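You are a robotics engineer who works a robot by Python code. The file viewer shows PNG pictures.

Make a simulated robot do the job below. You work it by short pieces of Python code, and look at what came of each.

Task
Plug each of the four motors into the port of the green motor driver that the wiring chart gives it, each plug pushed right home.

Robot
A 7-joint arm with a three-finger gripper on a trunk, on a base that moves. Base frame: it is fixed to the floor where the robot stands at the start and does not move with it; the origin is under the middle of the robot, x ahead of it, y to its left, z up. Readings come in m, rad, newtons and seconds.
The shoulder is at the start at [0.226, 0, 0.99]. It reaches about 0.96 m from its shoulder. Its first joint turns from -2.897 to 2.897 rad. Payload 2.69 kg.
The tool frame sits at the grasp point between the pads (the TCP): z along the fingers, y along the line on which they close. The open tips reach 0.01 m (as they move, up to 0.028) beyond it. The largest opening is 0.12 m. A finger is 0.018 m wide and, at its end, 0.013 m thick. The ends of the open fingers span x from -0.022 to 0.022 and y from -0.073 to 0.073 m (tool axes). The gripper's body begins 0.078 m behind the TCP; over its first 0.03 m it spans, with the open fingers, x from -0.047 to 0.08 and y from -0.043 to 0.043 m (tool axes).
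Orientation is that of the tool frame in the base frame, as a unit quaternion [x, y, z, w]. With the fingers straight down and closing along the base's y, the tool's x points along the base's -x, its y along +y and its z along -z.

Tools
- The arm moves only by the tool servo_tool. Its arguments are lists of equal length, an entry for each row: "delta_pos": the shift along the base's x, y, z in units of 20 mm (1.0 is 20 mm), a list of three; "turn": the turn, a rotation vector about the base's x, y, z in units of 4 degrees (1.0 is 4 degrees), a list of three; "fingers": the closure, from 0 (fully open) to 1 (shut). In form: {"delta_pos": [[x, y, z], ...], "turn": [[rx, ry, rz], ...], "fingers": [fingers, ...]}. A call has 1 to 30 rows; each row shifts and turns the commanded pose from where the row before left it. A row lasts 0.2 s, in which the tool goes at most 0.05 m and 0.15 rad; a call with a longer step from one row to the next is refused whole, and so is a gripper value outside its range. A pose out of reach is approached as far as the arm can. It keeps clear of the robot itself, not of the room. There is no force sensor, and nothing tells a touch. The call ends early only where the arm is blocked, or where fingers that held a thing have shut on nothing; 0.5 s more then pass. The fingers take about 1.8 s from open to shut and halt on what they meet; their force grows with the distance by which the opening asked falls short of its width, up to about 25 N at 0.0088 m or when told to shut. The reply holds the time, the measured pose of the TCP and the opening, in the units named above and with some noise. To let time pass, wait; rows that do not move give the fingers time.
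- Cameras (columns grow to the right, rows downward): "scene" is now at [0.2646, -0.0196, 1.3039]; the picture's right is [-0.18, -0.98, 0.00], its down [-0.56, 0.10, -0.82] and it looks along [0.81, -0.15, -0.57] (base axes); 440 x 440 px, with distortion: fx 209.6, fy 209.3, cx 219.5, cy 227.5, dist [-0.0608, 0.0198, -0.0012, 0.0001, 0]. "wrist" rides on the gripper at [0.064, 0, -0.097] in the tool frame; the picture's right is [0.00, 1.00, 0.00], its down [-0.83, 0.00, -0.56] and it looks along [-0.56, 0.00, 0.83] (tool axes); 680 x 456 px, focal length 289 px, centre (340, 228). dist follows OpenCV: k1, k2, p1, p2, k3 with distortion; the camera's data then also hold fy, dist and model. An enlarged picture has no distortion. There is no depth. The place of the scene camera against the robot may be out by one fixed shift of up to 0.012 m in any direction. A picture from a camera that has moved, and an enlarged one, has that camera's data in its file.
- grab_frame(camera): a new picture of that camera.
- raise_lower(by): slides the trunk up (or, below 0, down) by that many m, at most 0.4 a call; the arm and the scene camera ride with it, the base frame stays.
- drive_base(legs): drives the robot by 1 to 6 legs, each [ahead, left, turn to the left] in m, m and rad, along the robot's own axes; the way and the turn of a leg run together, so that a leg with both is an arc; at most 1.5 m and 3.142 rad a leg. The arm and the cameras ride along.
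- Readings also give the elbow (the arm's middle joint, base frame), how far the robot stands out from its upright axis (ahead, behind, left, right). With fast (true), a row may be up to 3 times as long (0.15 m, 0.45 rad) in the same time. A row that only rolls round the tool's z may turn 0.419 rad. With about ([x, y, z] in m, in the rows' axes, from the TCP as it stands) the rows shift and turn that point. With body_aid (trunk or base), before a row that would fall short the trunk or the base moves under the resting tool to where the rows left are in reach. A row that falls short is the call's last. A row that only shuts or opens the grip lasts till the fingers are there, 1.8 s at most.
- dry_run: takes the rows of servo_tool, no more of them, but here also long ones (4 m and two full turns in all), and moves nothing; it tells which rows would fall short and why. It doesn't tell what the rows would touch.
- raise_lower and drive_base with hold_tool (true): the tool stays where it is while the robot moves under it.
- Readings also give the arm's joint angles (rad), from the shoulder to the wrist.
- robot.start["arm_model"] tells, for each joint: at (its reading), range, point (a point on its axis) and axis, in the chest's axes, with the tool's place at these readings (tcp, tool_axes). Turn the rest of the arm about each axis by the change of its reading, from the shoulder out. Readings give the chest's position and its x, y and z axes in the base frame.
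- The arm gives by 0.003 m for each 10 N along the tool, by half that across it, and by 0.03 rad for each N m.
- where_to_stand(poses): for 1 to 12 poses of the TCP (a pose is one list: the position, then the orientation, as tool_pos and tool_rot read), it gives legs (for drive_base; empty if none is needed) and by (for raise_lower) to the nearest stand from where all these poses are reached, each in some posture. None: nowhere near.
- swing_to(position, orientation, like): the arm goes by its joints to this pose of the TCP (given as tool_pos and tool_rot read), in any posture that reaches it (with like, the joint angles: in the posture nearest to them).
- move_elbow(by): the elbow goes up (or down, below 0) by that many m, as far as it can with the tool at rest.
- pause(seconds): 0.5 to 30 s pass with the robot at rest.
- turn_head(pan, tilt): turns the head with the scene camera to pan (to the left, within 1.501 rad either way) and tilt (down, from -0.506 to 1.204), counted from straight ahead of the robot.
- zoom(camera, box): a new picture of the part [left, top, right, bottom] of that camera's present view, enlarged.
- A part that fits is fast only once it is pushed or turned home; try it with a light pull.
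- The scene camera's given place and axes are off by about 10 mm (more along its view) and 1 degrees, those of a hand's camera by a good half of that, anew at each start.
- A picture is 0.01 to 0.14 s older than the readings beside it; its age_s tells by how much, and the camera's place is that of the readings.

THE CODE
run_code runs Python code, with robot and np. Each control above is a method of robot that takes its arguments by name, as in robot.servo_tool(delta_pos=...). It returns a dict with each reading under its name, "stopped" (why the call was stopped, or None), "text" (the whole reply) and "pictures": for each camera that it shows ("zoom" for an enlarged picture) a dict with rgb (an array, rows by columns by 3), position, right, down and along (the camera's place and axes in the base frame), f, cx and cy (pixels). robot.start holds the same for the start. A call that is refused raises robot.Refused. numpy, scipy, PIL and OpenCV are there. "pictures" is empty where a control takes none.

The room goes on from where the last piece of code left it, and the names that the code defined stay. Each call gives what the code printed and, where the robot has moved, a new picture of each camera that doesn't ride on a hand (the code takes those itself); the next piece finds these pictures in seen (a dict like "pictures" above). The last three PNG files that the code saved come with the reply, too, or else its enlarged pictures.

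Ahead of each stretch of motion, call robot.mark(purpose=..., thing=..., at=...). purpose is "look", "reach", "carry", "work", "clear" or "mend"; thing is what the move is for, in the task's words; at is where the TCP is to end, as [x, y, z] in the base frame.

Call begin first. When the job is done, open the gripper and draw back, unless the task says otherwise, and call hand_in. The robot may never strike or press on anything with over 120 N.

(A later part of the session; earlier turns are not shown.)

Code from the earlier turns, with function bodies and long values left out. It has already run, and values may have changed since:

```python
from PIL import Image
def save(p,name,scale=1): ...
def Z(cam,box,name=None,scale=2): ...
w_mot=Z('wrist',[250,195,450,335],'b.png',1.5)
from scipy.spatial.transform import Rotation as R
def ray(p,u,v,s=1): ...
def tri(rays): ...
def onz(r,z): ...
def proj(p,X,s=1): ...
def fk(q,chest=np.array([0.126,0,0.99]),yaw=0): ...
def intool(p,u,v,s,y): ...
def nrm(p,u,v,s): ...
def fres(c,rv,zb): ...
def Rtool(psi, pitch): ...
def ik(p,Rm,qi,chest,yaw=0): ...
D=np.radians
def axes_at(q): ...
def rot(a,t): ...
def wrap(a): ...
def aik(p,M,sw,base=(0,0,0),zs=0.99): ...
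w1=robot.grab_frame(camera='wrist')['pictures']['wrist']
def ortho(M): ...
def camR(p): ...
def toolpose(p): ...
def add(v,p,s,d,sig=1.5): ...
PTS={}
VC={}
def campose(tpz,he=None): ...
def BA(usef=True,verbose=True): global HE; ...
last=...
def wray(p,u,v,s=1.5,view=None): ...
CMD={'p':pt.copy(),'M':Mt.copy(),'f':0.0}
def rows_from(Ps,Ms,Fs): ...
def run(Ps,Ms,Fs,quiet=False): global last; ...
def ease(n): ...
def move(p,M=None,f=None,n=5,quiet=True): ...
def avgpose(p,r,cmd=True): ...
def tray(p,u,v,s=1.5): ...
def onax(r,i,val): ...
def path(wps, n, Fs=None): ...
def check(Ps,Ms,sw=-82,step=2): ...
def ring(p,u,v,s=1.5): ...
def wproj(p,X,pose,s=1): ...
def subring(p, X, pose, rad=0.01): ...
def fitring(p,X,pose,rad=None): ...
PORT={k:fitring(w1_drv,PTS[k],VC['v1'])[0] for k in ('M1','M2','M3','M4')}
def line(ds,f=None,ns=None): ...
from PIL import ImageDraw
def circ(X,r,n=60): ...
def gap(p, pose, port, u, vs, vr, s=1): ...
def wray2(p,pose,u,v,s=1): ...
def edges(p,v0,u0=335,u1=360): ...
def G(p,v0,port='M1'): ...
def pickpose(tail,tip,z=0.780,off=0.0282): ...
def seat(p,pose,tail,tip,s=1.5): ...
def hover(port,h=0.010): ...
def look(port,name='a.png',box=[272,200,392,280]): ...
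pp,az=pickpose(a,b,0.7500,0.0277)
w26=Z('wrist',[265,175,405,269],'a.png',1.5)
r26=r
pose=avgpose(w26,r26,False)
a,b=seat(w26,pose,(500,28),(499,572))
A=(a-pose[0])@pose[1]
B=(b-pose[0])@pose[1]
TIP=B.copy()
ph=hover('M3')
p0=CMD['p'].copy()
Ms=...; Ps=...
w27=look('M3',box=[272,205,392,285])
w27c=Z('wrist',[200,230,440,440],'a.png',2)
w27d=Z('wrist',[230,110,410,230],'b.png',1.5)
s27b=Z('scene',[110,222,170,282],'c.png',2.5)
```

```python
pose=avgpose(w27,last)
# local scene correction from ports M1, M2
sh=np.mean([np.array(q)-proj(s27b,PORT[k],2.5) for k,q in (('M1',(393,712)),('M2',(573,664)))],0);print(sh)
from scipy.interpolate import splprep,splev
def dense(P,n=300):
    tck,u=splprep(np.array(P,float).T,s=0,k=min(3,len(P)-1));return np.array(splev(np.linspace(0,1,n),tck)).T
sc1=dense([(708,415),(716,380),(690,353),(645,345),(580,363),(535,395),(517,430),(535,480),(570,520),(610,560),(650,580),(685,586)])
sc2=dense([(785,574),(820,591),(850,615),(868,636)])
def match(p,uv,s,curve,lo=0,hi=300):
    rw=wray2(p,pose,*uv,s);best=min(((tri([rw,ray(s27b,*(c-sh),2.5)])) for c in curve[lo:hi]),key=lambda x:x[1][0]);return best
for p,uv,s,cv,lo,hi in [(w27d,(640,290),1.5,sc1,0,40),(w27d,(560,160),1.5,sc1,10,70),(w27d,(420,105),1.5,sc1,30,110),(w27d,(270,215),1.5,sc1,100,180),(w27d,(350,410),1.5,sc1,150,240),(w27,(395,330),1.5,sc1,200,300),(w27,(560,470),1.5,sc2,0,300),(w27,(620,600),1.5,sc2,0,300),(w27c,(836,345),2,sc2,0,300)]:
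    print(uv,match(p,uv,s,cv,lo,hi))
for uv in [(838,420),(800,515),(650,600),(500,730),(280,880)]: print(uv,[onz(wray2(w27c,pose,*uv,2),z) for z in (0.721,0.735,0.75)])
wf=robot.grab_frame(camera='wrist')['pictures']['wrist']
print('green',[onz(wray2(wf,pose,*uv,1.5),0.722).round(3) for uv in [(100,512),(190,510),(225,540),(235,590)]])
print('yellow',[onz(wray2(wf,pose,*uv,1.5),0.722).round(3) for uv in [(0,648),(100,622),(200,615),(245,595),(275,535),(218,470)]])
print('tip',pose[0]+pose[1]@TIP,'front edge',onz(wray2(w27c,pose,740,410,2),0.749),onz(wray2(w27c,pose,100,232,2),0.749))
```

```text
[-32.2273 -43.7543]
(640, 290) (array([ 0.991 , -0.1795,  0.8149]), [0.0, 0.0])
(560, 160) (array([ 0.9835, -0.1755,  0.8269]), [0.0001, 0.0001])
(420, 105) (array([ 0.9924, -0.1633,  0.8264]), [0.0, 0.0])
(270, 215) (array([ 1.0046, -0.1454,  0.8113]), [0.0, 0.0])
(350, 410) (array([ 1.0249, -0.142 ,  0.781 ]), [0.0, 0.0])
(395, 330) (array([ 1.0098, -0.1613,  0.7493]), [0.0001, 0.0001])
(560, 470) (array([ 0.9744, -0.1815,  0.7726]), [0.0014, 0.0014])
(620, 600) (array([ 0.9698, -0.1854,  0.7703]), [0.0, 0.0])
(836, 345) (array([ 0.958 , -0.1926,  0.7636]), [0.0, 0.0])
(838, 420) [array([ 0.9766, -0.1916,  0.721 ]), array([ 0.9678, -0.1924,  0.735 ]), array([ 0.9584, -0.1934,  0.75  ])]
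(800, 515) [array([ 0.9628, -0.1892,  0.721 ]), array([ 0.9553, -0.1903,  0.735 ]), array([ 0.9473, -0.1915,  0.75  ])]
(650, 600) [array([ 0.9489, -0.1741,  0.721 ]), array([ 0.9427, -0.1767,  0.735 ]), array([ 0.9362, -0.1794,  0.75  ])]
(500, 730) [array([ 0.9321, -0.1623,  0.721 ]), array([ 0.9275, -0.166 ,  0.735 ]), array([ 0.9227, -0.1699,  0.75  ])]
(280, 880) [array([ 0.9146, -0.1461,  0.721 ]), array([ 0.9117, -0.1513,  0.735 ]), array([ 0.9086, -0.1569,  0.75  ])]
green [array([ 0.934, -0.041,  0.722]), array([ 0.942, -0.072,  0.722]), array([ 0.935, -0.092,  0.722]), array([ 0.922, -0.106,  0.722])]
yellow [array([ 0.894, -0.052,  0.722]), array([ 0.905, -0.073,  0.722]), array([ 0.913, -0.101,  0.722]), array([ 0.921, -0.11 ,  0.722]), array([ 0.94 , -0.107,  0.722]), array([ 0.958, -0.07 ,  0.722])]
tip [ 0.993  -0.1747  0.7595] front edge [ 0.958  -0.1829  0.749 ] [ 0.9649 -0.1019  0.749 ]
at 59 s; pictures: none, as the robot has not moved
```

```python
import time,os; print(os.cpu_count())
def dig(pw1,pmot):
    P=[onz(wray2(w1,VC['v1'],*q,1.5),0.7215) for q in pw1]+[onz(wray2(w_mot,VC['v0'],*q,1.5),0.7215) for q in pmot]
    return np.array(P)
cab={'g':dig([(413,430),(425,420),(440,411),(460,413),(480,421),(497,422),(510,414),(520,398),(533,391),(550,393),(570,403),(585,404),(600,397),(615,382),(635,372),(655,376),(675,384)],[(240,564),(300,558),(362,552)]),
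'y':dig([(428,378),(442,365),(460,358),(480,364),(500,381),(513,387),(525,378),(535,358),(548,348),(570,350),(592,356),(606,348),(618,325),(635,311),(655,319),(672,335)],[(240,448),(300,440),(372,430)]),
'r':dig([(340,293),(358,278),(380,264),(405,268),(430,280),(448,280),(462,268),(478,240),(497,228),(520,234),(548,246),(565,238),(585,210),(610,191),(635,197),(660,210),(685,215),(710,205)],[(350,130),(396,128)]),
'b':dig([(405,333),(418,318),(436,308),(455,316),(472,329),(490,333),(505,321),(518,302),(535,293),(560,299),(585,303),(600,290),(610,262),(627,249),(648,259),(668,277),(690,283),(712,272)],[(335,294),(384,290)])}
NS=36
def rest(k):
    P=np.vstack([PTS[k+'tail'],cab[k]]);P[1,2]=0.7245;P[-1,2]=0.7305;P[-2,2]=0.727;P[-3,2]=0.723
    Dn=dense(P[::-1],1000);sl=np.r_[0,np.cumsum(np.linalg.norm(np.diff(Dn,axis=0),axis=1))]
    X=np.array([np.interp(np.linspace(0,sl[-1],NS+1),sl,Dn[:,i]) for i in range(3)]).T
    T=np.diff(X,axis=0);l=np.linalg.norm(T,axis=1);T/=l[:,None];Y=np.cross([0,0,1],T);Y/=np.linalg.norm(Y,axis=1)[:,None]
    return X,l,np.stack([T,Y,np.cross(T,Y)],2)
for k in cab: X,l,_=rest(k);print(k,X[0],l.sum())
DR=rot([0,0,1],D(-4.85));DC=(PORT['M1']+PORT['M4'])/2+DR@np.array([-0.004,0,-0.015]);DH=np.array([0.030,0.078,0.015])
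def sbox(X,c,Rb,h):
    q=(X-c)@Rb;d=abs(q)-h;o=np.maximum(d,0);n=np.linalg.norm(o,axis=1);ins=n==0
    g=o/np.maximum(n,1e-12)[:,None];g[ins]=np.eye(3)[d[ins].argmax(1)];return n+np.minimum(d.max(1),0),(g*np.sign(q))@Rb.T
def scap(X,a,b,r):
    t=np.clip((X-a)@(b-a)/((b-a)@(b-a)),0,1);v=X-a-np.outer(t,b-a);n=np.linalg.norm(v,axis=1);return n-r,v/n[:,None]
def spoly(X,Q,r):
    v=X[:,None]-Q[None];n=np.linalg.norm(v,axis=2);j=n.argmin(1);i=np.arange(len(X));return n[i,j]-r,v[i,j]/n[i,j][:,None]
def skew(v):
    S=np.zeros(v.shape[:-1]+(3,3));S[...,0,1]=-v[...,2];S[...,0,2]=v[...,1];S[...,1,2]=-v[...,0];return S-np.swapaxes(S,-1,-2)
import copy
class Rod:
    def __init__(s,k,tp,tM,Lg=0.1,tw=0.8,mu=0.6,plugs=(),others=()):
        s.X,s.l,s.R=rest(k);s.x0=s.X[0].copy();s.R0=s.R[0].copy();s.K0=np.swapaxes(s.R[:-1],1,2)@s.R[1:]
        s.pe=tM.T@(s.X[-1]-tp);s.Re=tM.T@s.R[-1];s.w=1/Lg**3;s.k=np.array([tw,1,1])/s.l.mean();s.mu=mu;s.plugs=plugs;s.others=others
        W=np.tril(np.ones((NS,NS)));s.W=np.vstack([W,W-0.5*np.eye(NS)])
    def pts(s,Rm): return s.x0+s.W@(Rm[:,:,0]*s.l[:,None])
    def cont(s,P,tp,tM):
        o=[(P[:,2]-0.7192,np.tile([0,0,1.],(len(P),1))),sbox(P,DC,DR,DH)]
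        nn=DR@np.array([-0.96,0,0.28]);o.append(((P-np.array([1.036,-0.14,0.719]))@nn,np.tile(nn,(len(P),1))))
        o+=[scap(P,PORT[k],PORT[k]+[0,0,0.024],0.0065) for k in s.plugs]+[spoly(P,Q,0.003) for Q in s.others]
        for c,h in (([0,-0.013,-0.025],[0.009,0.0065,0.053]),([0,0.013,-0.025],[0.023,0.0065,0.053]),([0,0,-0.17],[0.035,0.043,0.092])):
            d,n=sbox(P,tp+tM@c,tM,np.array(h));d[[NS-1,NS-2,NS-3,-1,-2,-3]]=1;o.append((d,n))
        d,n=scap(P,tp+tM@[-0.004,0,0.024],tp+tM@[-0.021,0,0.0255],0.0065);d[[NS-1,NS-2,-1,-2]]=1;o.append((d,n))
        o.append(scap(P,tp+tM@[-0.02,0,0.0255],tp+tM@[-0.032,0,0.0265],0.0027))
        return np.array([a for a,b in o])-0.0019,np.array([b for a,b in o])
    def step(s,tp,tM,it=14):
        P0=s.pts(s.R);kc=3e6;ke=1e7;kr=1e3;wl=s.w*s.l.mean()/2
        def terms(Rm):
            P=s.pts(Rm);rb=R.from_matrix(np.swapaxes(s.K0,1,2)@np.swapaxes(Rm[:-1],1,2)@Rm[1:]).as_rotvec()
            r0,r1=R.from_matrix(np.array([Rm[0]@s.R0.T,Rm[-1]@(tM@s.Re).T])).as_rotvec();re=P[NS-1]-tp-tM@s.pe;d,n=s.cont(P,tp,tM);return P,rb,r0,r1,re,d,n
        T=terms(s.R);Nf=s.mu*kc*np.maximum(-T[5][:2],0).sum(0) if hasattr(s,'go') else np.full(2*NS,s.mu*wl);s.go=1;eps=5e-5
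        def E(T):
            P,rb,r0,r1,re,d,n=T;return .5*(rb**2*s.k).sum()+.5*kr*(r0@r0+r1@r1)+.5*ke*re@re+wl*P[:,2].sum()+.5*kc*(np.minimum(d,0)**2).sum()+(Nf*np.sqrt(((P-P0)**2).sum(1)+eps**2)).sum()
        e0=E(T)
        for ii in range(it):
            P,rb,r0,r1,re,d,n=T;Rm=s.R
            J=(s.W[:,:,None,None]*(-skew(Rm[:,:,0]*s.l[:,None]))[None]).transpose(0,2,1,3).reshape(2*NS,3,3*NS)
            gp=(kc*np.minimum(d,0)[:,:,None]*n).sum(0);gp[:,2]+=wl;Hp=kc*np.einsum('cp,cpi,cpj->pij',(d<0)*1.,n,n)
            u=P-P0;c=Nf/np.sqrt((u**2).sum(1)+(eps if ii else 5e-4)**2);gp+=c[:,None]*u;Hp+=c[:,None,None]*np.eye(3)
            gp[NS-1]+=ke*re;Hp[NS-1]+=ke*np.eye(3)
            Jf=J.reshape(-1,3*NS);g=(Jf.T@gp.ravel()).reshape(NS,3);H=(Jf.T@(Hp@J).reshape(-1,3*NS)).reshape(NS,3,NS,3)
            m=np.einsum('nij,nj->ni',Rm[1:],rb*s.k);g[1:]+=m;g[:-1]-=m;Kb=(Rm[1:]*s.k)@np.swapaxes(Rm[1:],1,2);i=np.arange(NS-1)
            H[i,:,i,:]+=Kb;H[i+1,:,i+1,:]+=Kb;H[i,:,i+1,:]-=Kb;H[i+1,:,i,:]-=Kb
            g[0]+=kr*r0;g[-1]+=kr*r1;H[0,:,0,:]+=kr*np.eye(3);H[-1,:,-1,:]+=kr*np.eye(3)
            dx=-np.linalg.solve(H.reshape(3*NS,-1)+np.eye(3*NS)*0.5,g.ravel()).reshape(NS,3);a=min(1,0.1/abs(dx).max())
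            for _ in range(6):
                Rn=R.from_rotvec(dx*a).as_matrix()@Rm;Tn=terms(Rn);e=E(Tn)
                if e<e0: break
                a*=0.35
            else: break
            s.R=Rn;T=Tn;de=e0-e;e0=e
            if de<1e-4 and a==1: break
        s.X=np.vstack([s.x0,T[0][:NS]])
    def go_path(s,wps,n):
        for P,M in zip(*path(wps,n)): s.step(P,M)
        return s
WG=[(0,p0,az,95),(0.16,p0+[0.0,0.008,0.045],az-3,94),(0.54,[0.905,-0.29,0.86],40,55),(0.87,ph+[-0.008,-0.012,0.025],13,9),(1,ph,12,5)]
t0=time.time();rg=Rod('g',p0,Rtool(D(az),D(95)),plugs=('M1','M2')).go_path(WG,80);print(time.time()-t0);print(rg.X[::2].round(3))
def draw(p,pose,Xs,name,s=1.5):
    im=Image.fromarray(np.clip(p['rgb']*1.3,0,255).astype(np.uint8)).resize((int(680*s),int(456*s)),Image.LANCZOS);dr=ImageDraw.Draw(im)
    for X,col in zip(Xs,['cyan','magenta','white','orange','blue']):
        c,Rc=campose(pose);ok=((X-c)@Rc)[:,2]>0.02;dr.line([tuple(q) for q in wproj(p,X[ok],pose,s)],fill=col,width=2)
    im.save(name)
pose27=pose;draw(wf,pose,[rg.X],'a.png')
```

```text
2
g [ 0.9331 -0.0246  0.7305] 0.43937308484487203
y [ 0.8689 -0.0191  0.7305] 0.42739221626972546
r [ 0.7417 -0.0083  0.7305] 0.43816090426257576
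b [ 0.805  -0.0134  0.7305] 0.41945247617306947
0.6783945560455322
[[ 0.933 -0.025  0.73 ]
 [ 0.937 -0.048  0.726]
 [ 0.939 -0.072  0.721]
 [ 0.928 -0.094  0.723]
 [ 0.913 -0.11   0.733]
 [ 0.907 -0.131  0.743]
 [ 0.914 -0.153  0.738]
 [ 0.925 -0.174  0.73 ]
 [ 0.942 -0.188  0.737]
 [ 0.96  -0.18   0.751]
 [ 0.979 -0.169  0.761]
 [ 1.001 -0.173  0.766]
 [ 1.019 -0.189  0.772]
 [ 1.035 -0.195  0.788]
 [ 1.042 -0.182  0.807]
 [ 1.039 -0.166  0.825]
 [ 1.019 -0.163  0.833]
 [ 1.002 -0.177  0.823]
 [ 0.994 -0.174  0.805]]
at 59 s; pictures: a.png
```

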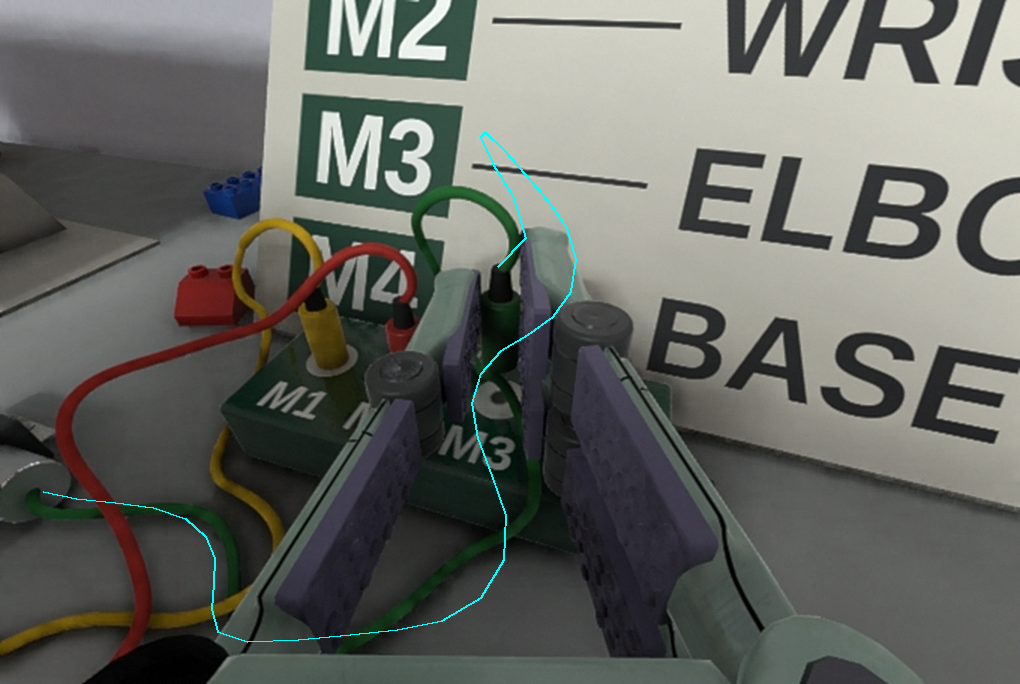

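```python
py=np.array([0.8374,-0.3624,0.7494]);phy=np.array([0.9744,-0.1093,0.8076])
WY=[(0,py,90.8,95),(0.14,py+[0,0.003,0.04],88,94),(0.5,[0.89,-0.25,0.86],42,54),(0.8,phy+[-0.012,-0.012,0.012],13,9),(0.9,phy,12,5),(1,[0.9761,-0.1071,0.7727],12,5)]
pr=np.array([0.7136,-0.3933,0.7492]);phr=np.array([0.973,-0.1433,0.7966])
WR=[(0,pr,78.3,95),(0.15,pr+[0.002,0.010,0.05],76.3,94),(0.48,[0.82,-0.26,0.875],40,55),(0.78,phr+[-0.010,-0.008,0.025],13,9),(0.9,phr,12,5),(1,[0.973,-0.1438,0.7766],12,5)]
OB={'g':[(515,240),(495,207),(455,192),(420,207),(422,245),(435,272),(478,365),(505,388),(520,415),(534,470),(530,510),(490,540),(440,578),(400,615),(350,645),(235,585),(228,535),(190,510),(100,512)],
'y':[(313,245),(275,225),(243,245),(240,285),(262,320),(260,365),(222,440),(218,475),(255,505),(277,540),(243,598),(200,615),(100,622),(0,648)],
'r':[(411,280),(395,256),(365,248),(325,272),(290,310),(240,333),(160,360),(90,385),(65,425),(85,475),(125,535),(143,600),(130,645)]}
def err(k,X):
    c,Rc=campose(pose27);Xd=dense(X,400);Xd=Xd[((Xd-c)@Rc)[:,2]>0.02];uv=wproj(wf,Xd,pose27,1.5)
    return np.sqrt(np.mean([np.min(((uv-q)**2).sum(1)) for q in OB[k]]))
def simall(par,n=70):
    ry=Rod('y',py,Rtool(D(90.8),D(95)),*par).go_path(WY,n);rr=Rod('r',pr,Rtool(D(78.3),D(95)),*par,plugs=('M1',)).go_path(WR,n)
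    rg=Rod('g',WG[0][1],Rtool(D(WG[0][2]),D(95)),*par,plugs=('M1','M2'),others=[dense(rr.X,200)]).go_path(WG,n);return ry,rr,rg
res=[];t0=time.time()
for Lg in (0.045,0.06,0.08):
    for tw in (0.4,1.0,2.0):
        for mu in (0.3,0.8):
            o=simall((Lg,tw,mu));e=[err(k,x.X) for k,x in zip('yrg',o)];res.append(((Lg,tw,mu),e,o));print(Lg,tw,mu,np.round(e,1))
print(time.time()-t0)
best=min(res,key=lambda x:sum(x[1]));draw(wf,pose27,[x.X for x in best[2]],'a.png')
```

```text
0.045 0.4 0.3 [ 50.8 100.9  66.2]
0.045 0.4 0.8 [46.6 94.5 74.6]
0.045 1.0 0.3 [46.4 94.7 44.4]
0.045 1.0 0.8 [48.9 87.2 31.2]
0.045 2.0 0.3 [47.1 92.5 38.8]
0.045 2.0 0.8 [56.1 86.3 31.9]
0.06 0.4 0.3 [35.2 28.9 64. ]
0.06 0.4 0.8 [54.3 35.4 66. ]
0.06 1.0 0.3 [42.8 30.6 13.3]
0.06 1.0 0.8 [46.6 33.9 20.3]
0.06 2.0 0.3 [47.1 32.3 16.6]
0.06 2.0 0.8 [48.1 34.3 16.4]
0.08 0.4 0.3 [28.5 35.2 36.9]
0.08 0.4 0.8 [39.2 35.4 34.5]
0.08 1.0 0.3 [38.1 36.6 92.5]
0.08 1.0 0.8 [41.  39.1 33. ]
0.08 2.0 0.3 [ 42.9  34.  107.1]
0.08 2.0 0.8 [47.5 33.8 20.3]
30.300405263900757
at 59 s; pictures: a.png
```

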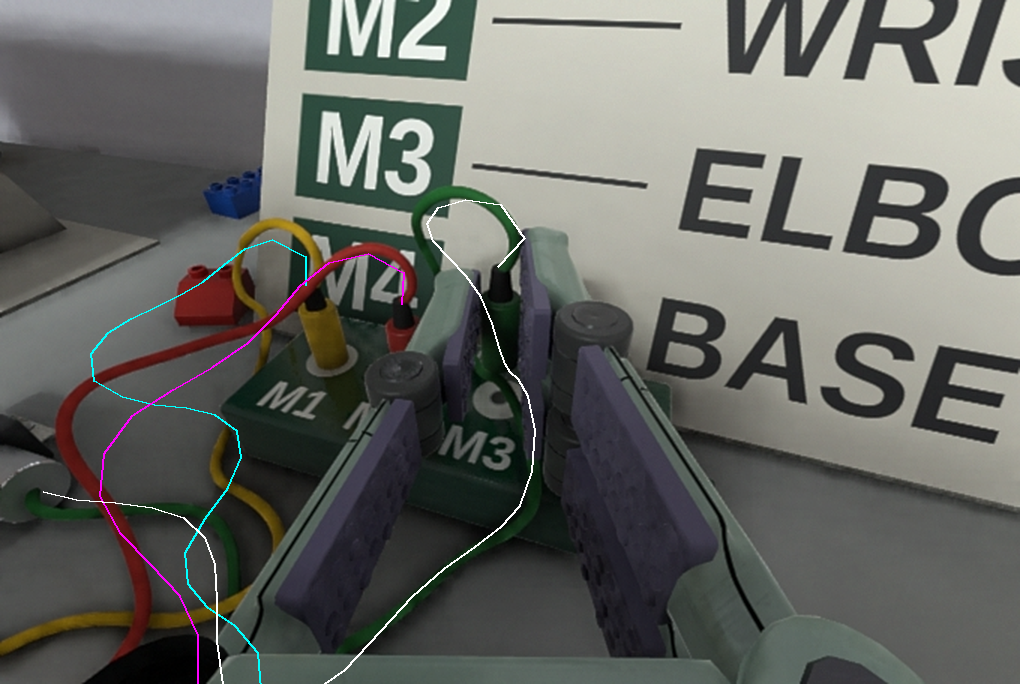

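```python
ens=[]
for par in [(0.06,1.0,0.3),(0.06,1.0,0.8),(0.06,2.0,0.8),(0.07,1.0,0.6),(0.07,1.5,0.8),(0.065,0.8,0.5),(0.08,2.0,0.8)]:
    o=simall(par);print(par,[round(err(k,x.X)) for k,x in zip('yrg',o)]);ens.append(o)
def clear(rod,tp,tM,port):
    X=dense(rod.X,400)[:340];q=(X-DC)@DR;on=(abs(q[:,0])<DH[0]+0.002)&(abs(q[:,1])<DH[1])&(X[:,2]<0.765);X=X[on]
    if len(X)==0: return 99,99,99
    c1=np.linalg.norm((X-PORT[port])[:,:2],axis=1).min()-0.0084
    t=(X-tp)@tM;d=np.c_[abs(t[:,1]-0.013)-0.0075,t[:,2]-0.028];c2=(np.linalg.norm(np.maximum(d,0),axis=1)+np.minimum(d.max(1),0)).min()-0.0019
    return round(c1*1000),round(c2*1000),round((np.linalg.norm((X-PORT['M4'])[:,:2],axis=1).min()-0.0084)*1000)
def tcp(tip,psi,pitch=5): return np.array(tip)-Rtool(D(psi),D(pitch))@TIP
def wp_from(tips,psif,port,start):
    W=[start]+[(tcp(PORT[port]+np.array(t[:3]),*t[3:]),t[3],t[4] if len(t)>4 else 5) for t in tips]+[(tcp(PORT[port]+[0.0007,0.0007,0.01],psif),psif,5)]
    L=[np.linalg.norm(b[0]-a[0])+0.0015*np.hypot(b[1]-a[1],b[2]-a[2])+0.02 for a,b in zip(W,W[1:])];S=np.r_[0,np.cumsum(L)]/sum(L)
    return [(s,)+w for s,w in zip(S,W)],sum(L)
def trial(tips,psif,rods=None,port='M3',verbose=True):
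    W,L=wp_from(tips,psif,port,(ph,12,5));out=[];rs=[]
    for rod in (rods or [o[2] for o in ens]):
        rod=copy.deepcopy(rod).go_path(W,int(L/0.006)+3);M=Rtool(D(psif),D(5))
        for h in np.linspace(0.002,0.014,5): rod.step(W[-1][1]-[0,0,h],M)
        out.append(clear(rod,W[-1][1]-[0,0,0.014],M,port));rs.append(rod)
    if verbose: print(tips,psif,out)
    return rs
trial([],12);trial([],30);trial([],45);trial([],-15);trial([],-40)
for t in ([(-0.04,0.0,0.015,12),(-0.05,0.04,0.015,12),(-0.025,0.005,0.012,12)],
          [(-0.02,0.0,0.09,12),(-0.03,0.05,0.10,12),(-0.04,0.04,0.03,12),(-0.02,0.003,0.012,12)],
          [(0,0,0.08,20),(0.0,0.04,0.09,25),(0,0.0,0.06,20)],
          [(0,0,0.12,20),(0.0,0.06,0.13,25),(0,0.05,0.07,25),(0,0.0,0.055,20)],
          [(0,-0.05,0.02,20)],[(0,-0.05,0.08,20),(0,0,0.08,25)],[(0.0,0,0.08,28)]):
    trial(t,t[-1][3])
```

```text
(0.06, 1.0, 0.3) [43, 31, 13]
(0.06, 1.0, 0.8) [47, 34, 20]
(0.06, 2.0, 0.8) [48, 34, 16]
(0.07, 1.0, 0.6) [45, 22, 23]
(0.07, 1.5, 0.8) [55, 22, 16]
(0.065, 0.8, 0.5) [42, 22, 46]
(0.08, 2.0, 0.8) [47, 34, 20]
[] 12 [(-3, -3, 22), (-2, -7, 21), (-5, -9, 8), (1, 3, 34), (6, -1, 27), (25, -5, -6), (9, 4, 30)]
[] 30 [(-2, -3, 19), (-2, -3, 19), (0, 1, 21), (2, 10, 34), (10, 15, 33), (16, -9, 1), (12, 16, 34)]
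[] 45 [(-1, -4, 16), (-2, -4, 17), (3, 14, 25), (17, 25, 39), (13, 22, 35), (-1, -4, 14), (13, 22, 36)]
[] -15 [(13, -1, 6), (3, -9, 15), (-5, -6, 7), (1, -9, 35), (0, -9, 26), (32, 13, -2), (-1, -5, 29)]
[] -40 [(19, 6, -2), (7, 4, 12), (-6, -3, 7), (0, -9, 29), (-6, -6, 17), (37, 23, 4), (-2, -9, 26)]
[(-0.04, 0.0, 0.015, 12), (-0.05, 0.04, 0.015, 12), (-0.025, 0.005, 0.012, 12)] 12 [(17, 12, 41), (-2, -3, 22), (13, 11, 36), (4, 2, 23), (1, -9, 13), (1, -1, 22), (-4, -4, 19)]
[(-0.02, 0.0, 0.09, 12), (-0.03, 0.05, 0.1, 12), (-0.04, 0.04, 0.03, 12), (-0.02, 0.003, 0.012, 12)] 12 [(39, 43, 67), (20, 21, 46), (31, 38, 61), (42, 53, 75), (57, 68, 91), (21, 22, 48), (55, 64, 87)]
[(0, 0, 0.08, 20), (0.0, 0.04, 0.09, 25), (0, 0.0, 0.06, 20)] 20 [(20, 21, 44), (26, 26, 49), (17, 20, 41), (45, 56, 77), (44, 55, 77), (22, 25, 48), (59, 70, 92)]
[(0, 0, 0.12, 20), (0.0, 0.06, 0.13, 25), (0, 0.05, 0.07, 25), (0, 0.0, 0.055, 20)] 20 [(54, 66, 88), (56, 68, 90), (55, 67, 89), (52, 63, 84), (57, 68, 88), (51, 62, 83), (49, 59, 80)]
[(0, -0.05, 0.02, 20)] 20 [(1, 8, 30), (0, 6, 31), (2, -2, 24), (6, 15, 37), (9, 9, 31), (19, -9, -1), (24, 32, 52)]
[(0, -0.05, 0.08, 20), (0, 0, 0.08, 25)] 25 [(26, 24, 44), (14, 10, 30), (7, 1, 22), (39, 49, 68), (26, 26, 46), (19, 26, 46), (57, 68, 90)]
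[(0.0, 0, 0.08, 28)] 28 [(20, 23, 42), (17, 22, 42), (10, 5, 25), (28, 34, 53), (22, 28, 46), (19, 27, 46), (29, 39, 59)]
at 59 s; pictures: none, as the robot has not moved
```

```python
tips=[(-0.008,0,0.07,18),(-0.008,0.04,0.10,24),(-0.003,0.003,0.06,20)]
rs=trial(tips,18);draw(wf,pose27,[x.X for x in rs[:5]],'a.png')
W,L=wp_from(tips,18,'M3',(CMD['p'].copy(),12,5));Ps,Ms=path(W,20);check(Ps,Ms,-62,2)
```

```text
[(-0.008, 0, 0.07, 18), (-0.008, 0.04, 0.1, 24), (-0.003, 0.003, 0.06, 20)] 18 [(35, 40, 62), (31, 33, 55), (41, 52, 74), (48, 59, 81), (56, 68, 91), (37, 43, 65), (55, 66, 87)]
[ 0.969 -0.179  0.799] [-0.79  1.72  2.15  1.89 -0.07 -1.57  0.97] 0.41
[ 0.965 -0.181  0.823] [-0.78  1.76  2.12  1.91 -0.13 -1.61  0.99] 0.4
[ 0.962 -0.182  0.85 ] [-0.77  1.8   2.07  1.92 -0.21 -1.65  1.01] 0.36
[ 0.962 -0.175  0.867] [-0.78  1.82  2.04  1.92 -0.26 -1.68  1.03] 0.32
[ 0.962 -0.153  0.881] [-0.81  1.85  2.02  1.93 -0.3  -1.7   1.04] 0.31
[ 0.963 -0.146  0.884] [-0.82  1.85  2.01  1.93 -0.3  -1.7   1.05] 0.3
[ 0.964 -0.163  0.87 ] [-0.78  1.83  2.04  1.91 -0.28 -1.7   1.03] 0.31
[ 0.967 -0.179  0.849] [-0.75  1.79  2.07  1.88 -0.25 -1.68  1.01] 0.32
[ 0.968 -0.181  0.825] [-0.73  1.75  2.11  1.86 -0.2  -1.67  0.99] 0.34
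[ 0.97  -0.181  0.8  ] [-0.72  1.71  2.15  1.83 -0.16 -1.65  0.96] 0.35
max step 0.014487415409641578 0.028604765372688818
every row is in reach
at 59 s; pictures: scene, a.png
```

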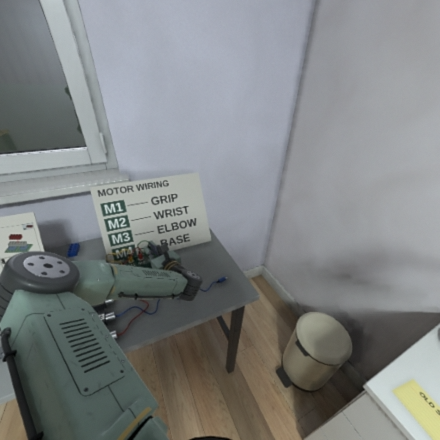

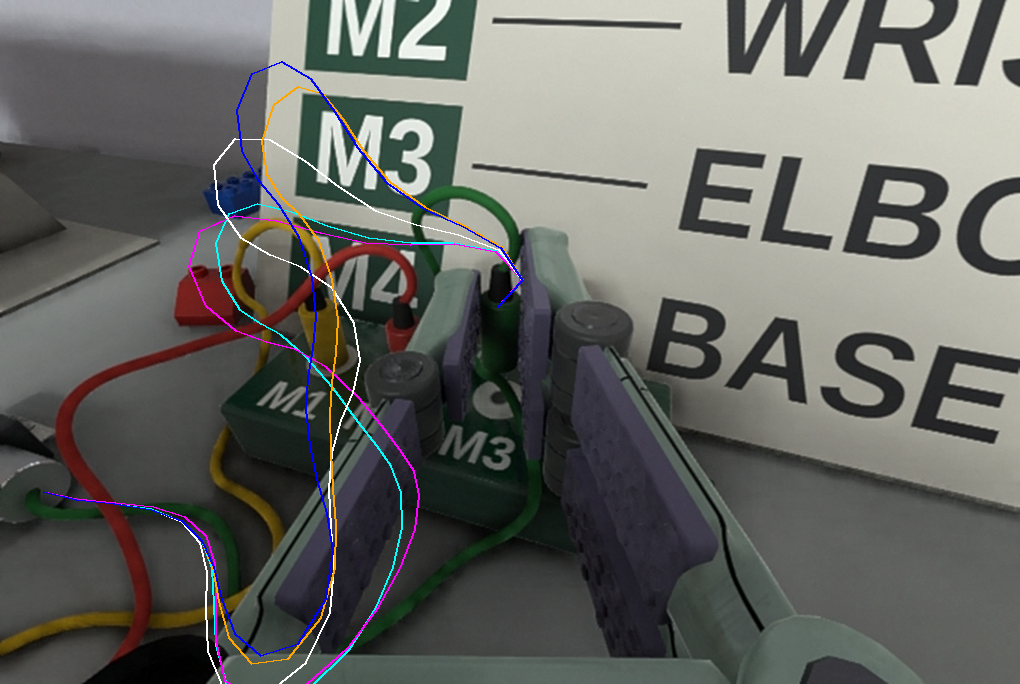

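```python
robot.mark(purpose='mend',thing='lay the lead of the ELBOW plug clear of port M3',at=Ps[-1].tolist())
r=run(Ps,Ms,[1]*len(Ps),True)
wf2=robot.grab_frame(camera='wrist')['pictures']['wrist'];save(wf2,'b.png',1.5);pose28=avgpose(wf2,r)
s28=Z('scene',[75,215,215,355],'c.png')
w28=look('M3',box=[272,205,392,285])
w28b=Z('wrist',[265,175,405,269])
```

```text
stopped None pos [0.9702, -0.1797, 0.7936] err mm [-0.1  1.8 -1.8] rot err [-0.005  0.002  0.   ] open 0.0134 q [-0.707, 1.749, 2.197, 1.848, -0.185, -1.646, 0.906] t 63.2
pose [ 0.97   -0.1797  0.7944] dev mm [-0.3  1.8 -1. ] ring [ 0.9924 -0.1729  0.7489] 0.01006 56 0.016 port - tip mm [-0.07 -0.42 -8.93] [ 0.07 -0.37 -9.09]
at 63 s; pictures: scene, b.png, c.png, a.png
```

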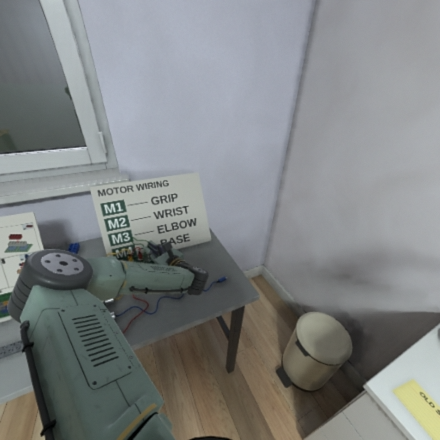

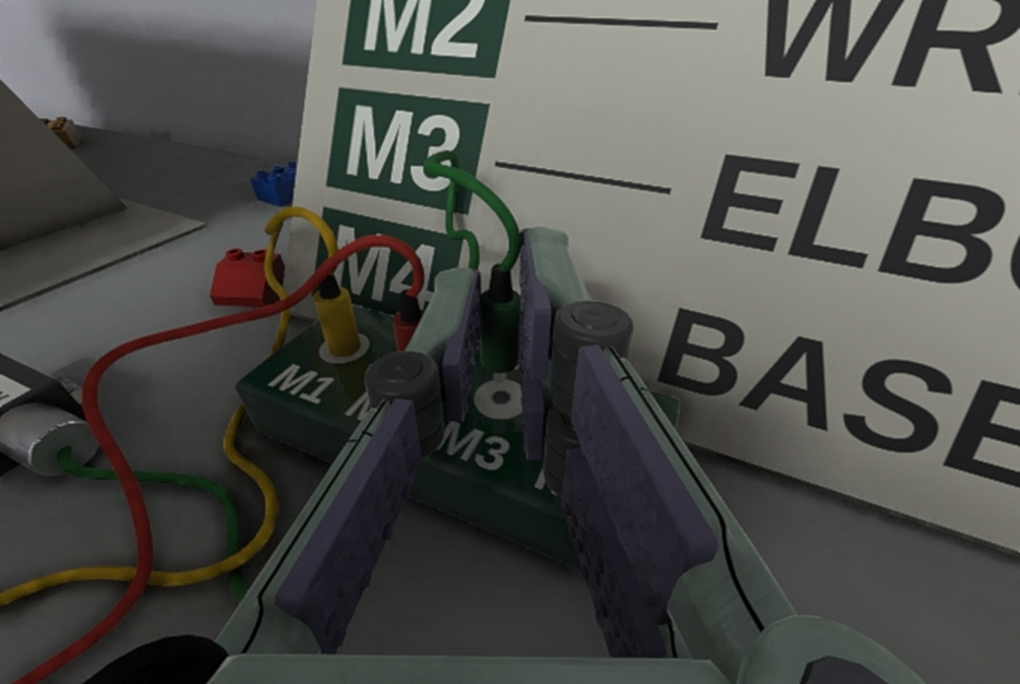

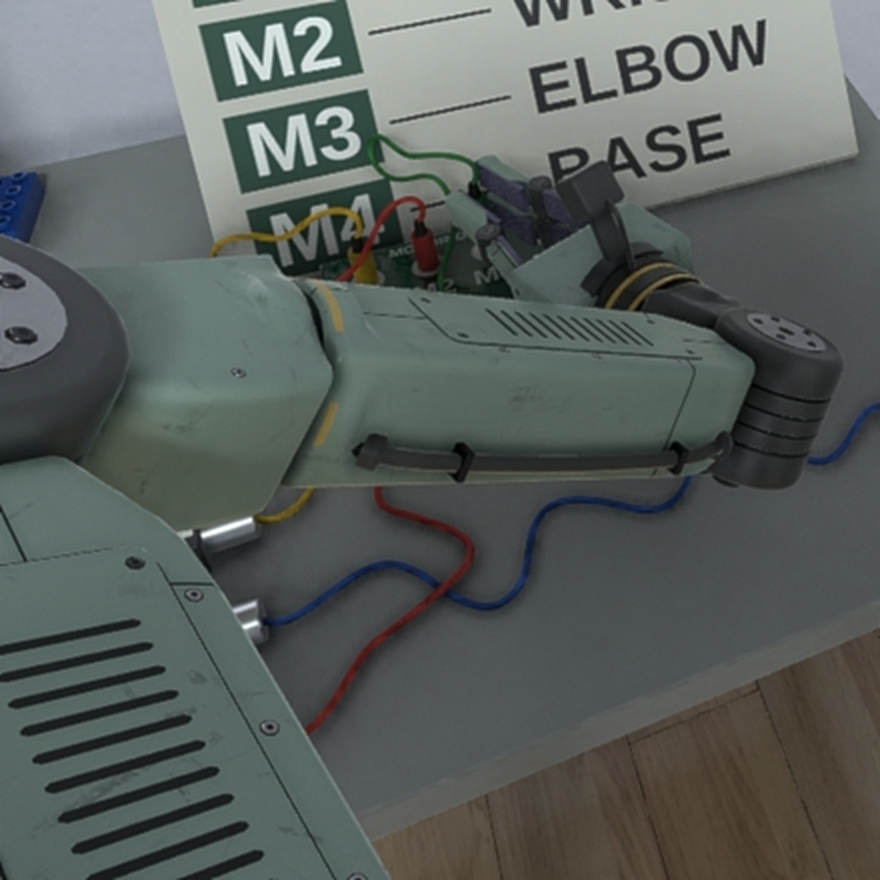

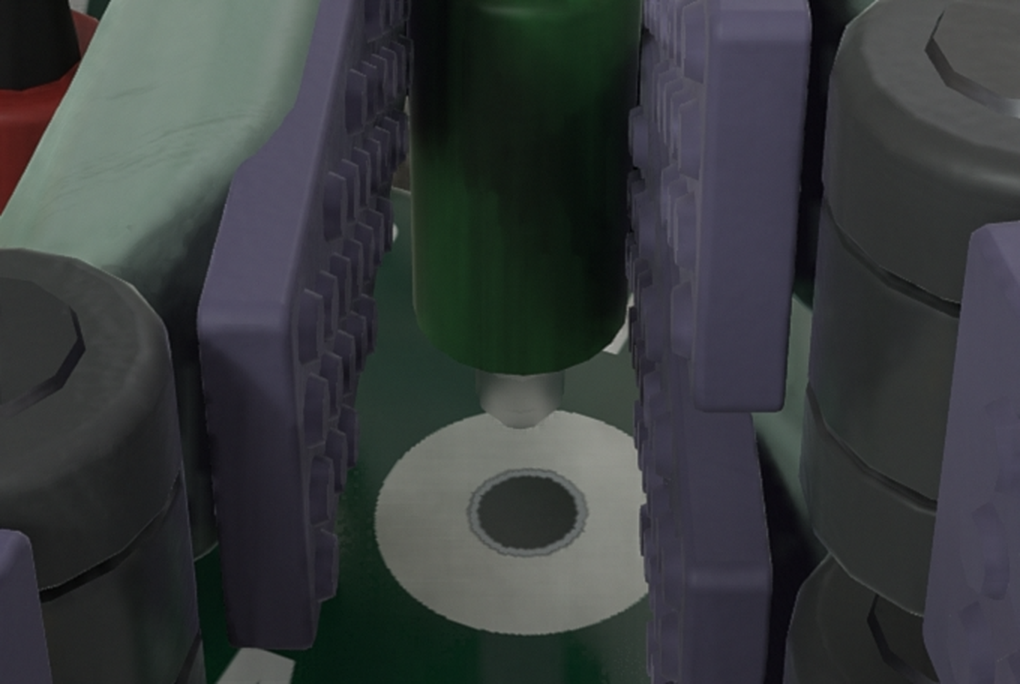

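```python
robot.mark(purpose='work',thing='push the ELBOW plug home in port M3',at=(CMD['p']+[0.0002,-0.0003,-0.019]).tolist())
r=line([[0.0002,-0.0003,-0.003],[0,0,-0.004],[0,0,-0.003],[0,0,-0.002],[0,0,-0.002]])
w29=look('M3',box=[272,185,392,265])
s29=Z('scene',[110,222,170,282],'c.png',2)
```

```text
stopped None pos [0.9711, -0.1818, 0.7822] err mm [ 0.6 -0.   0.8] rot err [-0.003 -0.005 -0.001] open 0.0134 q [-0.696, 1.723, 2.213, 1.826, -0.164, -1.649, 0.895] t 64.5
pose [ 0.971  -0.1818  0.7827] dev mm [ 0.5 -0.   1.4] ring [ 0.9925 -0.1746  0.7489] 0.01005 25 0.035 port - tip mm [-1.17  0.    2.54] [-0.94  0.08  2.3 ]
at 65 s; pictures: scene, a.png, c.png
```

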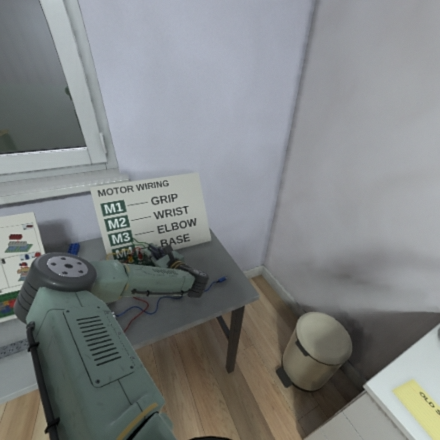

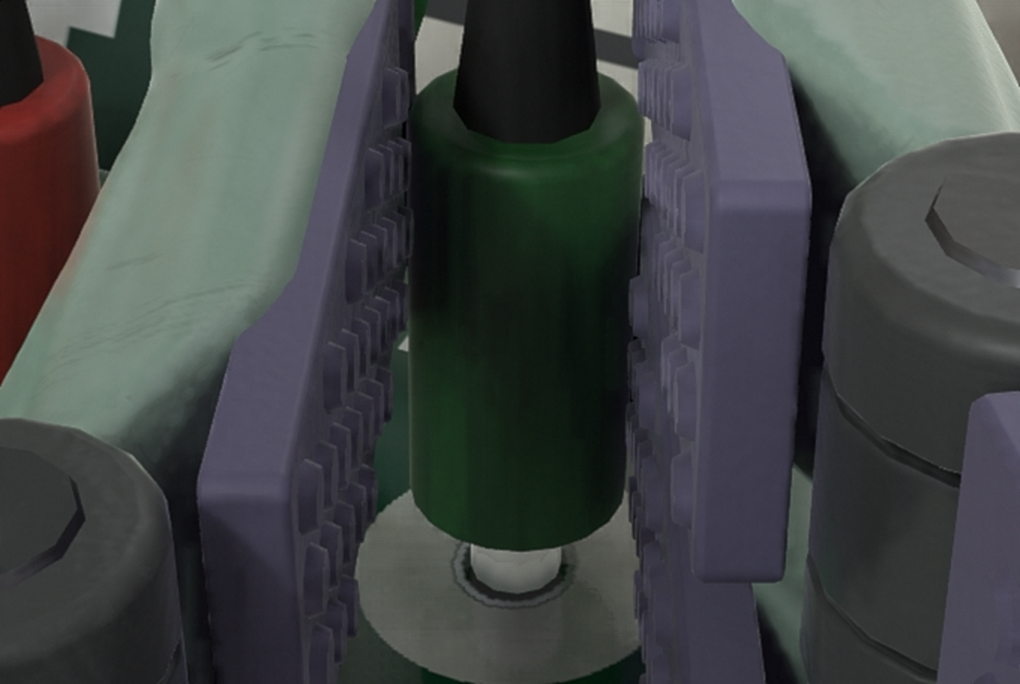

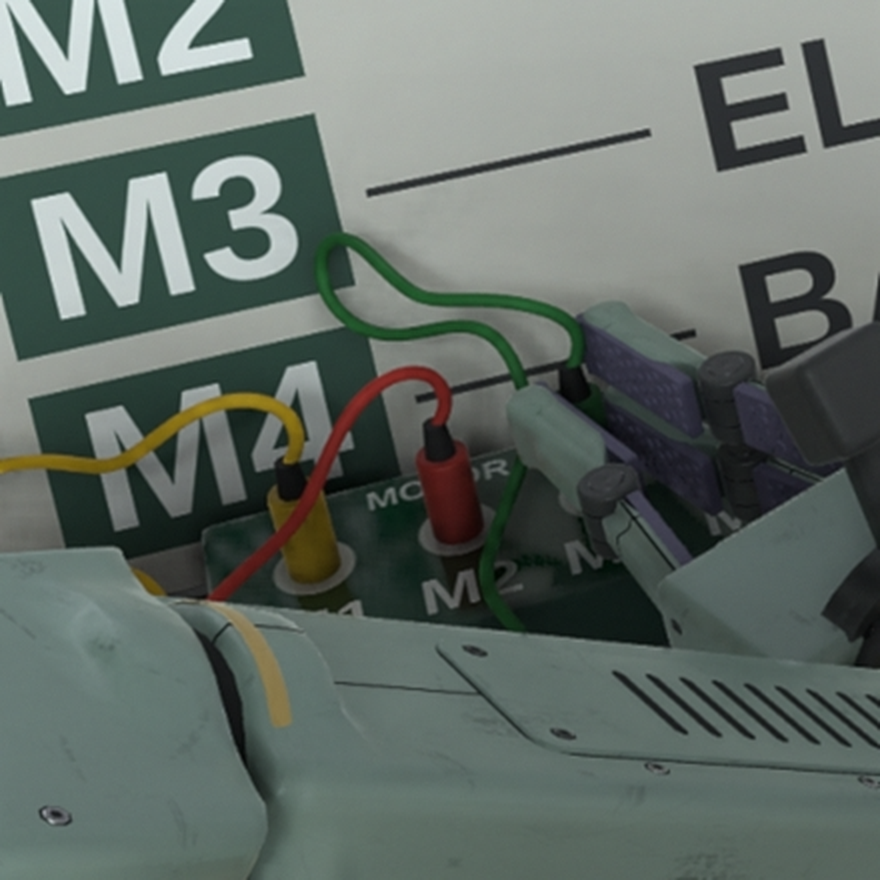

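```python
r=line([[-0.0007,0.0001,-0.003],[0,0,-0.003],[0,0,-0.003],[0,0,-0.003],[0,0,-0.002],[0,0,-0.001]])
w30=look('M3',box=[272,185,392,265]);G(w30,367,'M3')
```

```text
stopped None pos [0.9704, -0.1812, 0.7764] err mm [ 0.6  0.5 10. ] rot err [ 0.005 -0.025  0.003] open 0.0134 q [-0.682, 1.698, 2.234, 1.806, -0.134, -1.667, 0.883] t 65.9
pose [ 0.9706 -0.1811  0.7757] dev mm [0.8 0.6 9.4] ring [ 0.9936 -0.1734  0.7489] 0.01006 34 0.026 port - tip mm [-0.47  0.05  9.  ] [-0.33  0.1   8.88]
edges (369.52, 395.51, 25.99) gap mm -0.16
at 66 s; pictures: scene, a.png
```

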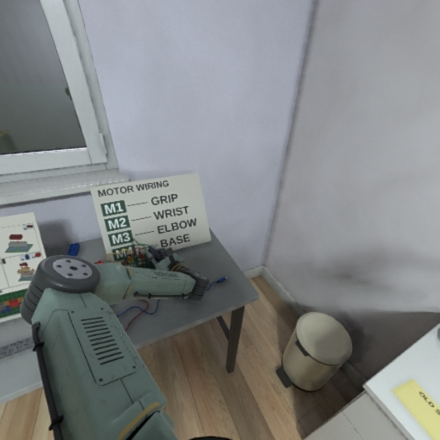

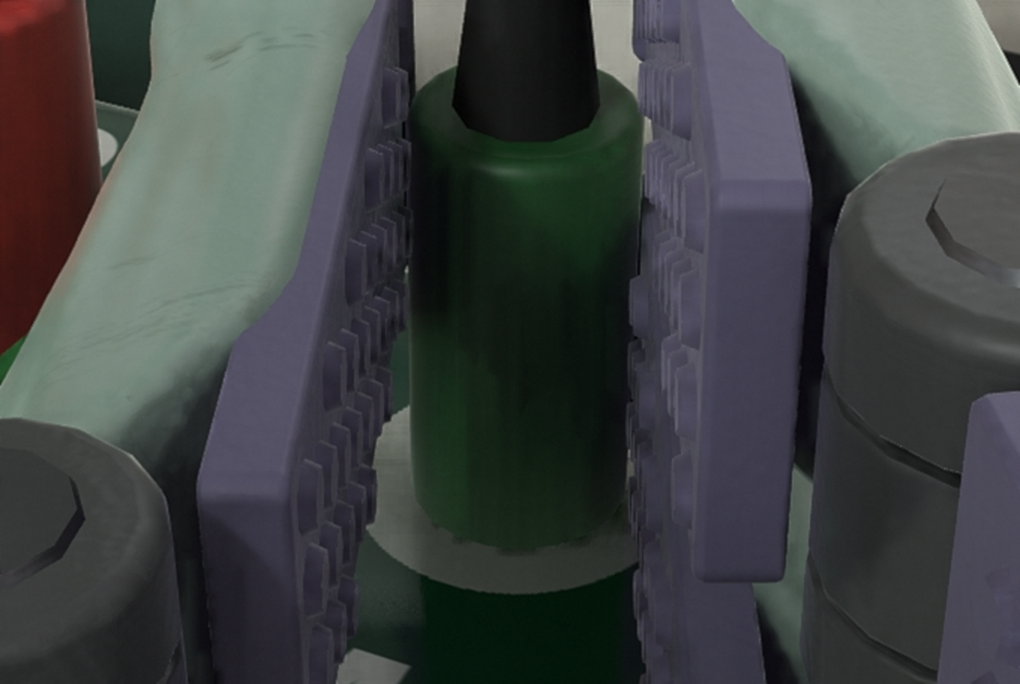

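```python
robot.mark(purpose='work',thing='light pull on the ELBOW plug in port M3',at=(CMD['p']+[0,0,0.0135]).tolist())
r=line([[0,0,0.005],[0,0,0.004],[0,0,0.003],[0,0,0.0015]])
w31=look('M3',box=[272,185,392,265]);G(w31,367,'M3')
save(robot.grab_frame(camera='wrist')['pictures']['wrist'],'b.png',1.5)
s31=Z('scene',[100,220,200,320],'c.png')
```

```text
stopped None pos [0.971, -0.1828, 0.7766] err mm [ 1.2 -1.1 -3.3] rot err [ 0.001  0.002 -0.003] open 0.0134 q [-0.696, 1.712, 2.218, 1.824, -0.159, -1.648, 0.897] t 66.8
pose [ 0.9708 -0.1822  0.777 ] dev mm [ 1.  -0.5 -2.8] ring [ 0.9939 -0.1746  0.7489] 0.00988 36 0.038 port - tip mm [0.56 0.31 8.39] [2.55 1.02 6.5 ]
edges (363.57, 394.78, 31.21) gap mm 0.43
at 67 s; pictures: scene, a.png, b.png, c.png
```

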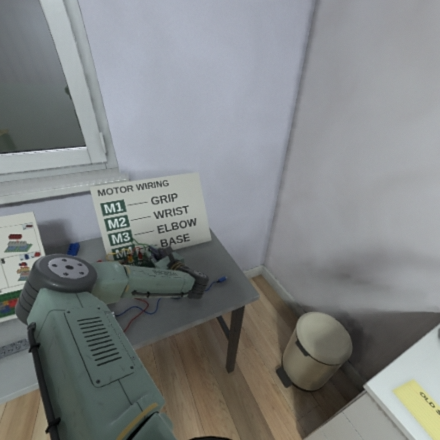

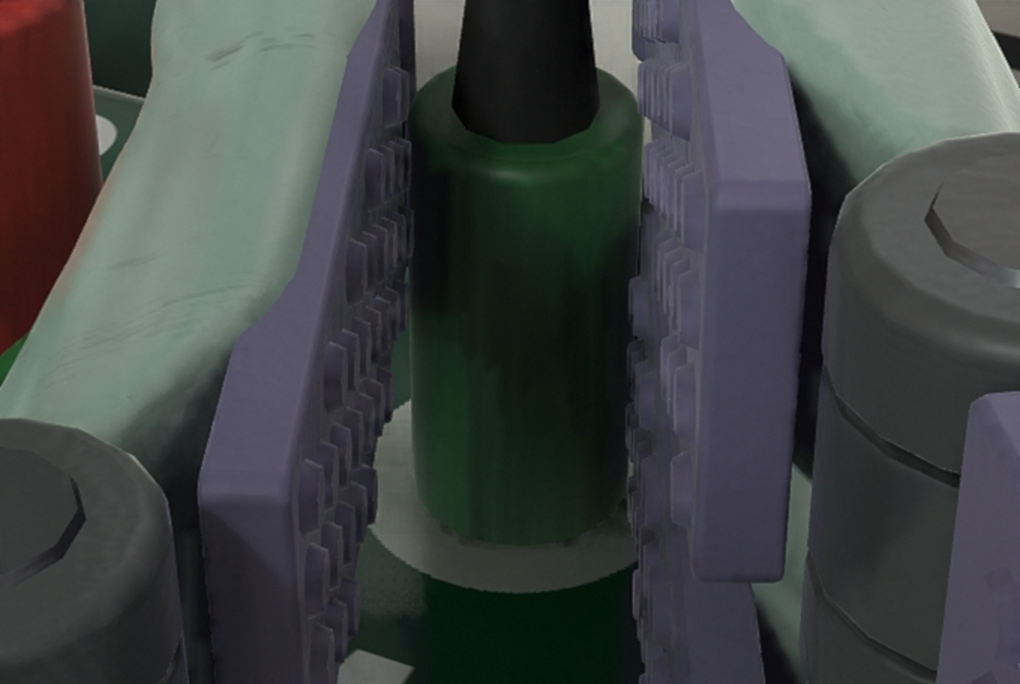

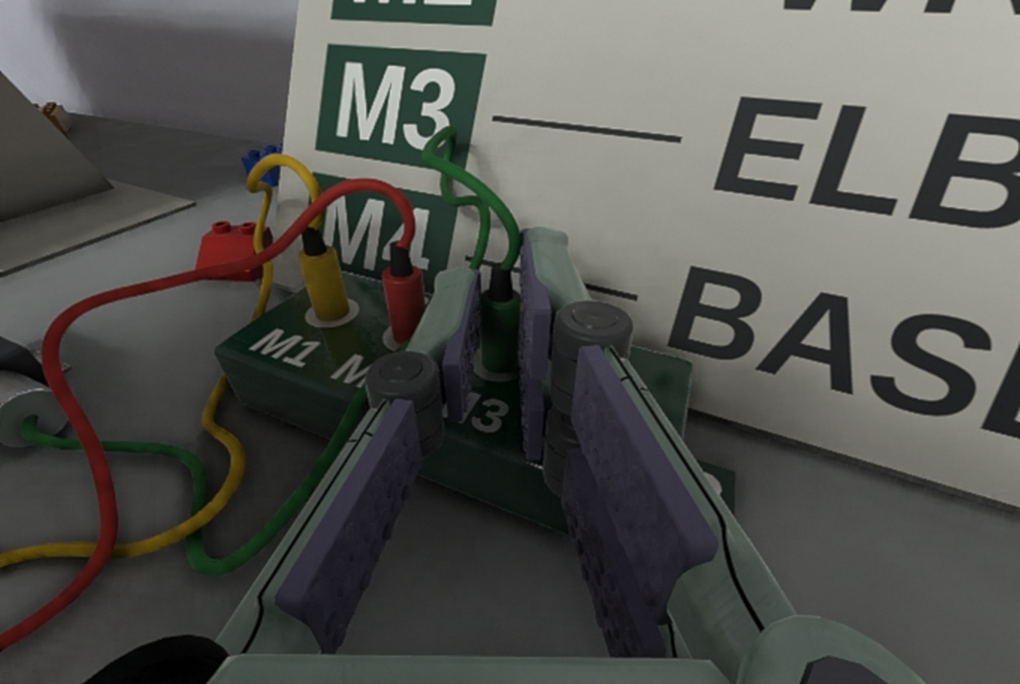

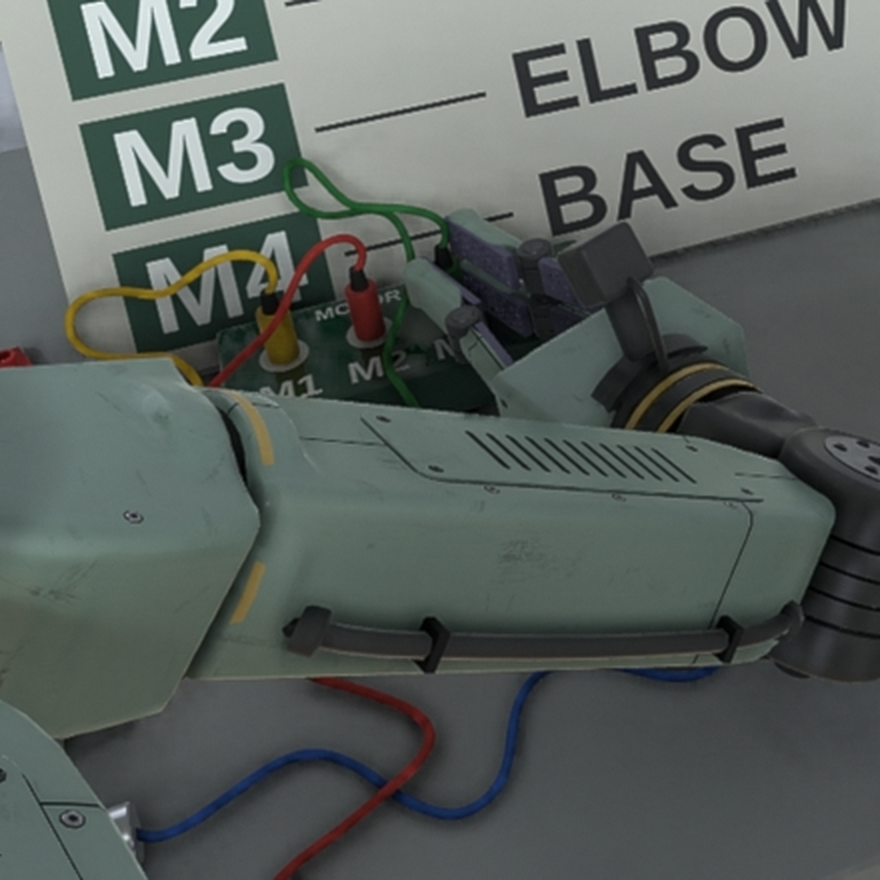

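```python
robot.mark(purpose='clear',thing='plug of the ELBOW motor in port M3',at=(CMD['p']+[-0.03,-0.011,0.008]).tolist())
p=CMD['p'].copy()
r=run([p+[0,0,-0.003],p+[0,0,-0.0048],p+[0,0,-0.0048]],[CMD['M']]*3,[1,1,0.78],True)
w32=look('M3',box=[272,185,392,265]);G(w32,355,'M3')
pp,az=pickpose(PTS['btail'].copy(),PTS['btip'].copy());print(pp,az)
p0=CMD['p'].copy()
Ps,Ms=path([(0,p0,18,5),(0.16,p0+[-0.028,-0.011,0.014],18,7),(0.52,[0.87,-0.27,0.84],41,50),(0.87,pp+[0.010,0.008,0.020],85,90),(1,pp,az,95)],25)
check(Ps,Ms,-75,3)
```

```text
stopped None pos [0.9706, -0.1815, 0.7751] err mm [0.8 0.2 0. ] rot err [-0.001  0.001 -0.002] open 0.0265 q [-0.695, 1.709, 2.22, 1.82, -0.155, -1.648, 0.895] t 67.8
pose [ 0.9704 -0.1816  0.7751] dev mm [0.5 0.1 0. ] ring [ 0.993  -0.1743  0.7489] 0.01009 48 0.022 port - tip mm [ 0.19 -0.05 10.32] [-0.02 -0.12 10.52]
edges (353.32, 384.43, 31.11) gap mm 0.38
[ 0.7757 -0.353   0.78  ] 91.73809635518276
[ 0.967 -0.183  0.776] [-0.8   1.52  2.04  1.81  0.03 -1.67  1.12] 0.34
[ 0.942 -0.193  0.789] [-0.8   1.56  2.02  1.9  -0.04 -1.73  1.12] 0.28
[ 0.919 -0.212  0.808] [-0.75  1.64  1.93  1.95 -0.32 -1.79  1.12] 0.22
[ 0.895 -0.241  0.83 ] [-0.66  1.74  1.78  1.86 -0.8  -1.81  1.09] 0.2
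[ 0.87 -0.27  0.84] [-0.58  1.8   1.7   1.7  -1.2  -1.8   1.02] 0.21
[ 0.839 -0.299  0.833] [-0.54  1.83  1.68  1.57 -1.51 -1.75  0.84] 0.26
[ 0.806 -0.328  0.816] [-0.57  1.83  1.68  1.56 -1.75 -1.6   0.55] 0.33
[ 0.785 -0.346  0.799] [-0.63  1.82  1.69  1.65 -1.81 -1.43  0.32] 0.35
[ 0.776 -0.353  0.78 ] [-0.67  1.8   1.71  1.71 -1.8  -1.32  0.19] 0.37
max step 0.016033913892139266 0.1392318733354896
every row is in reach
at 68 s; pictures: scene, a.png
```

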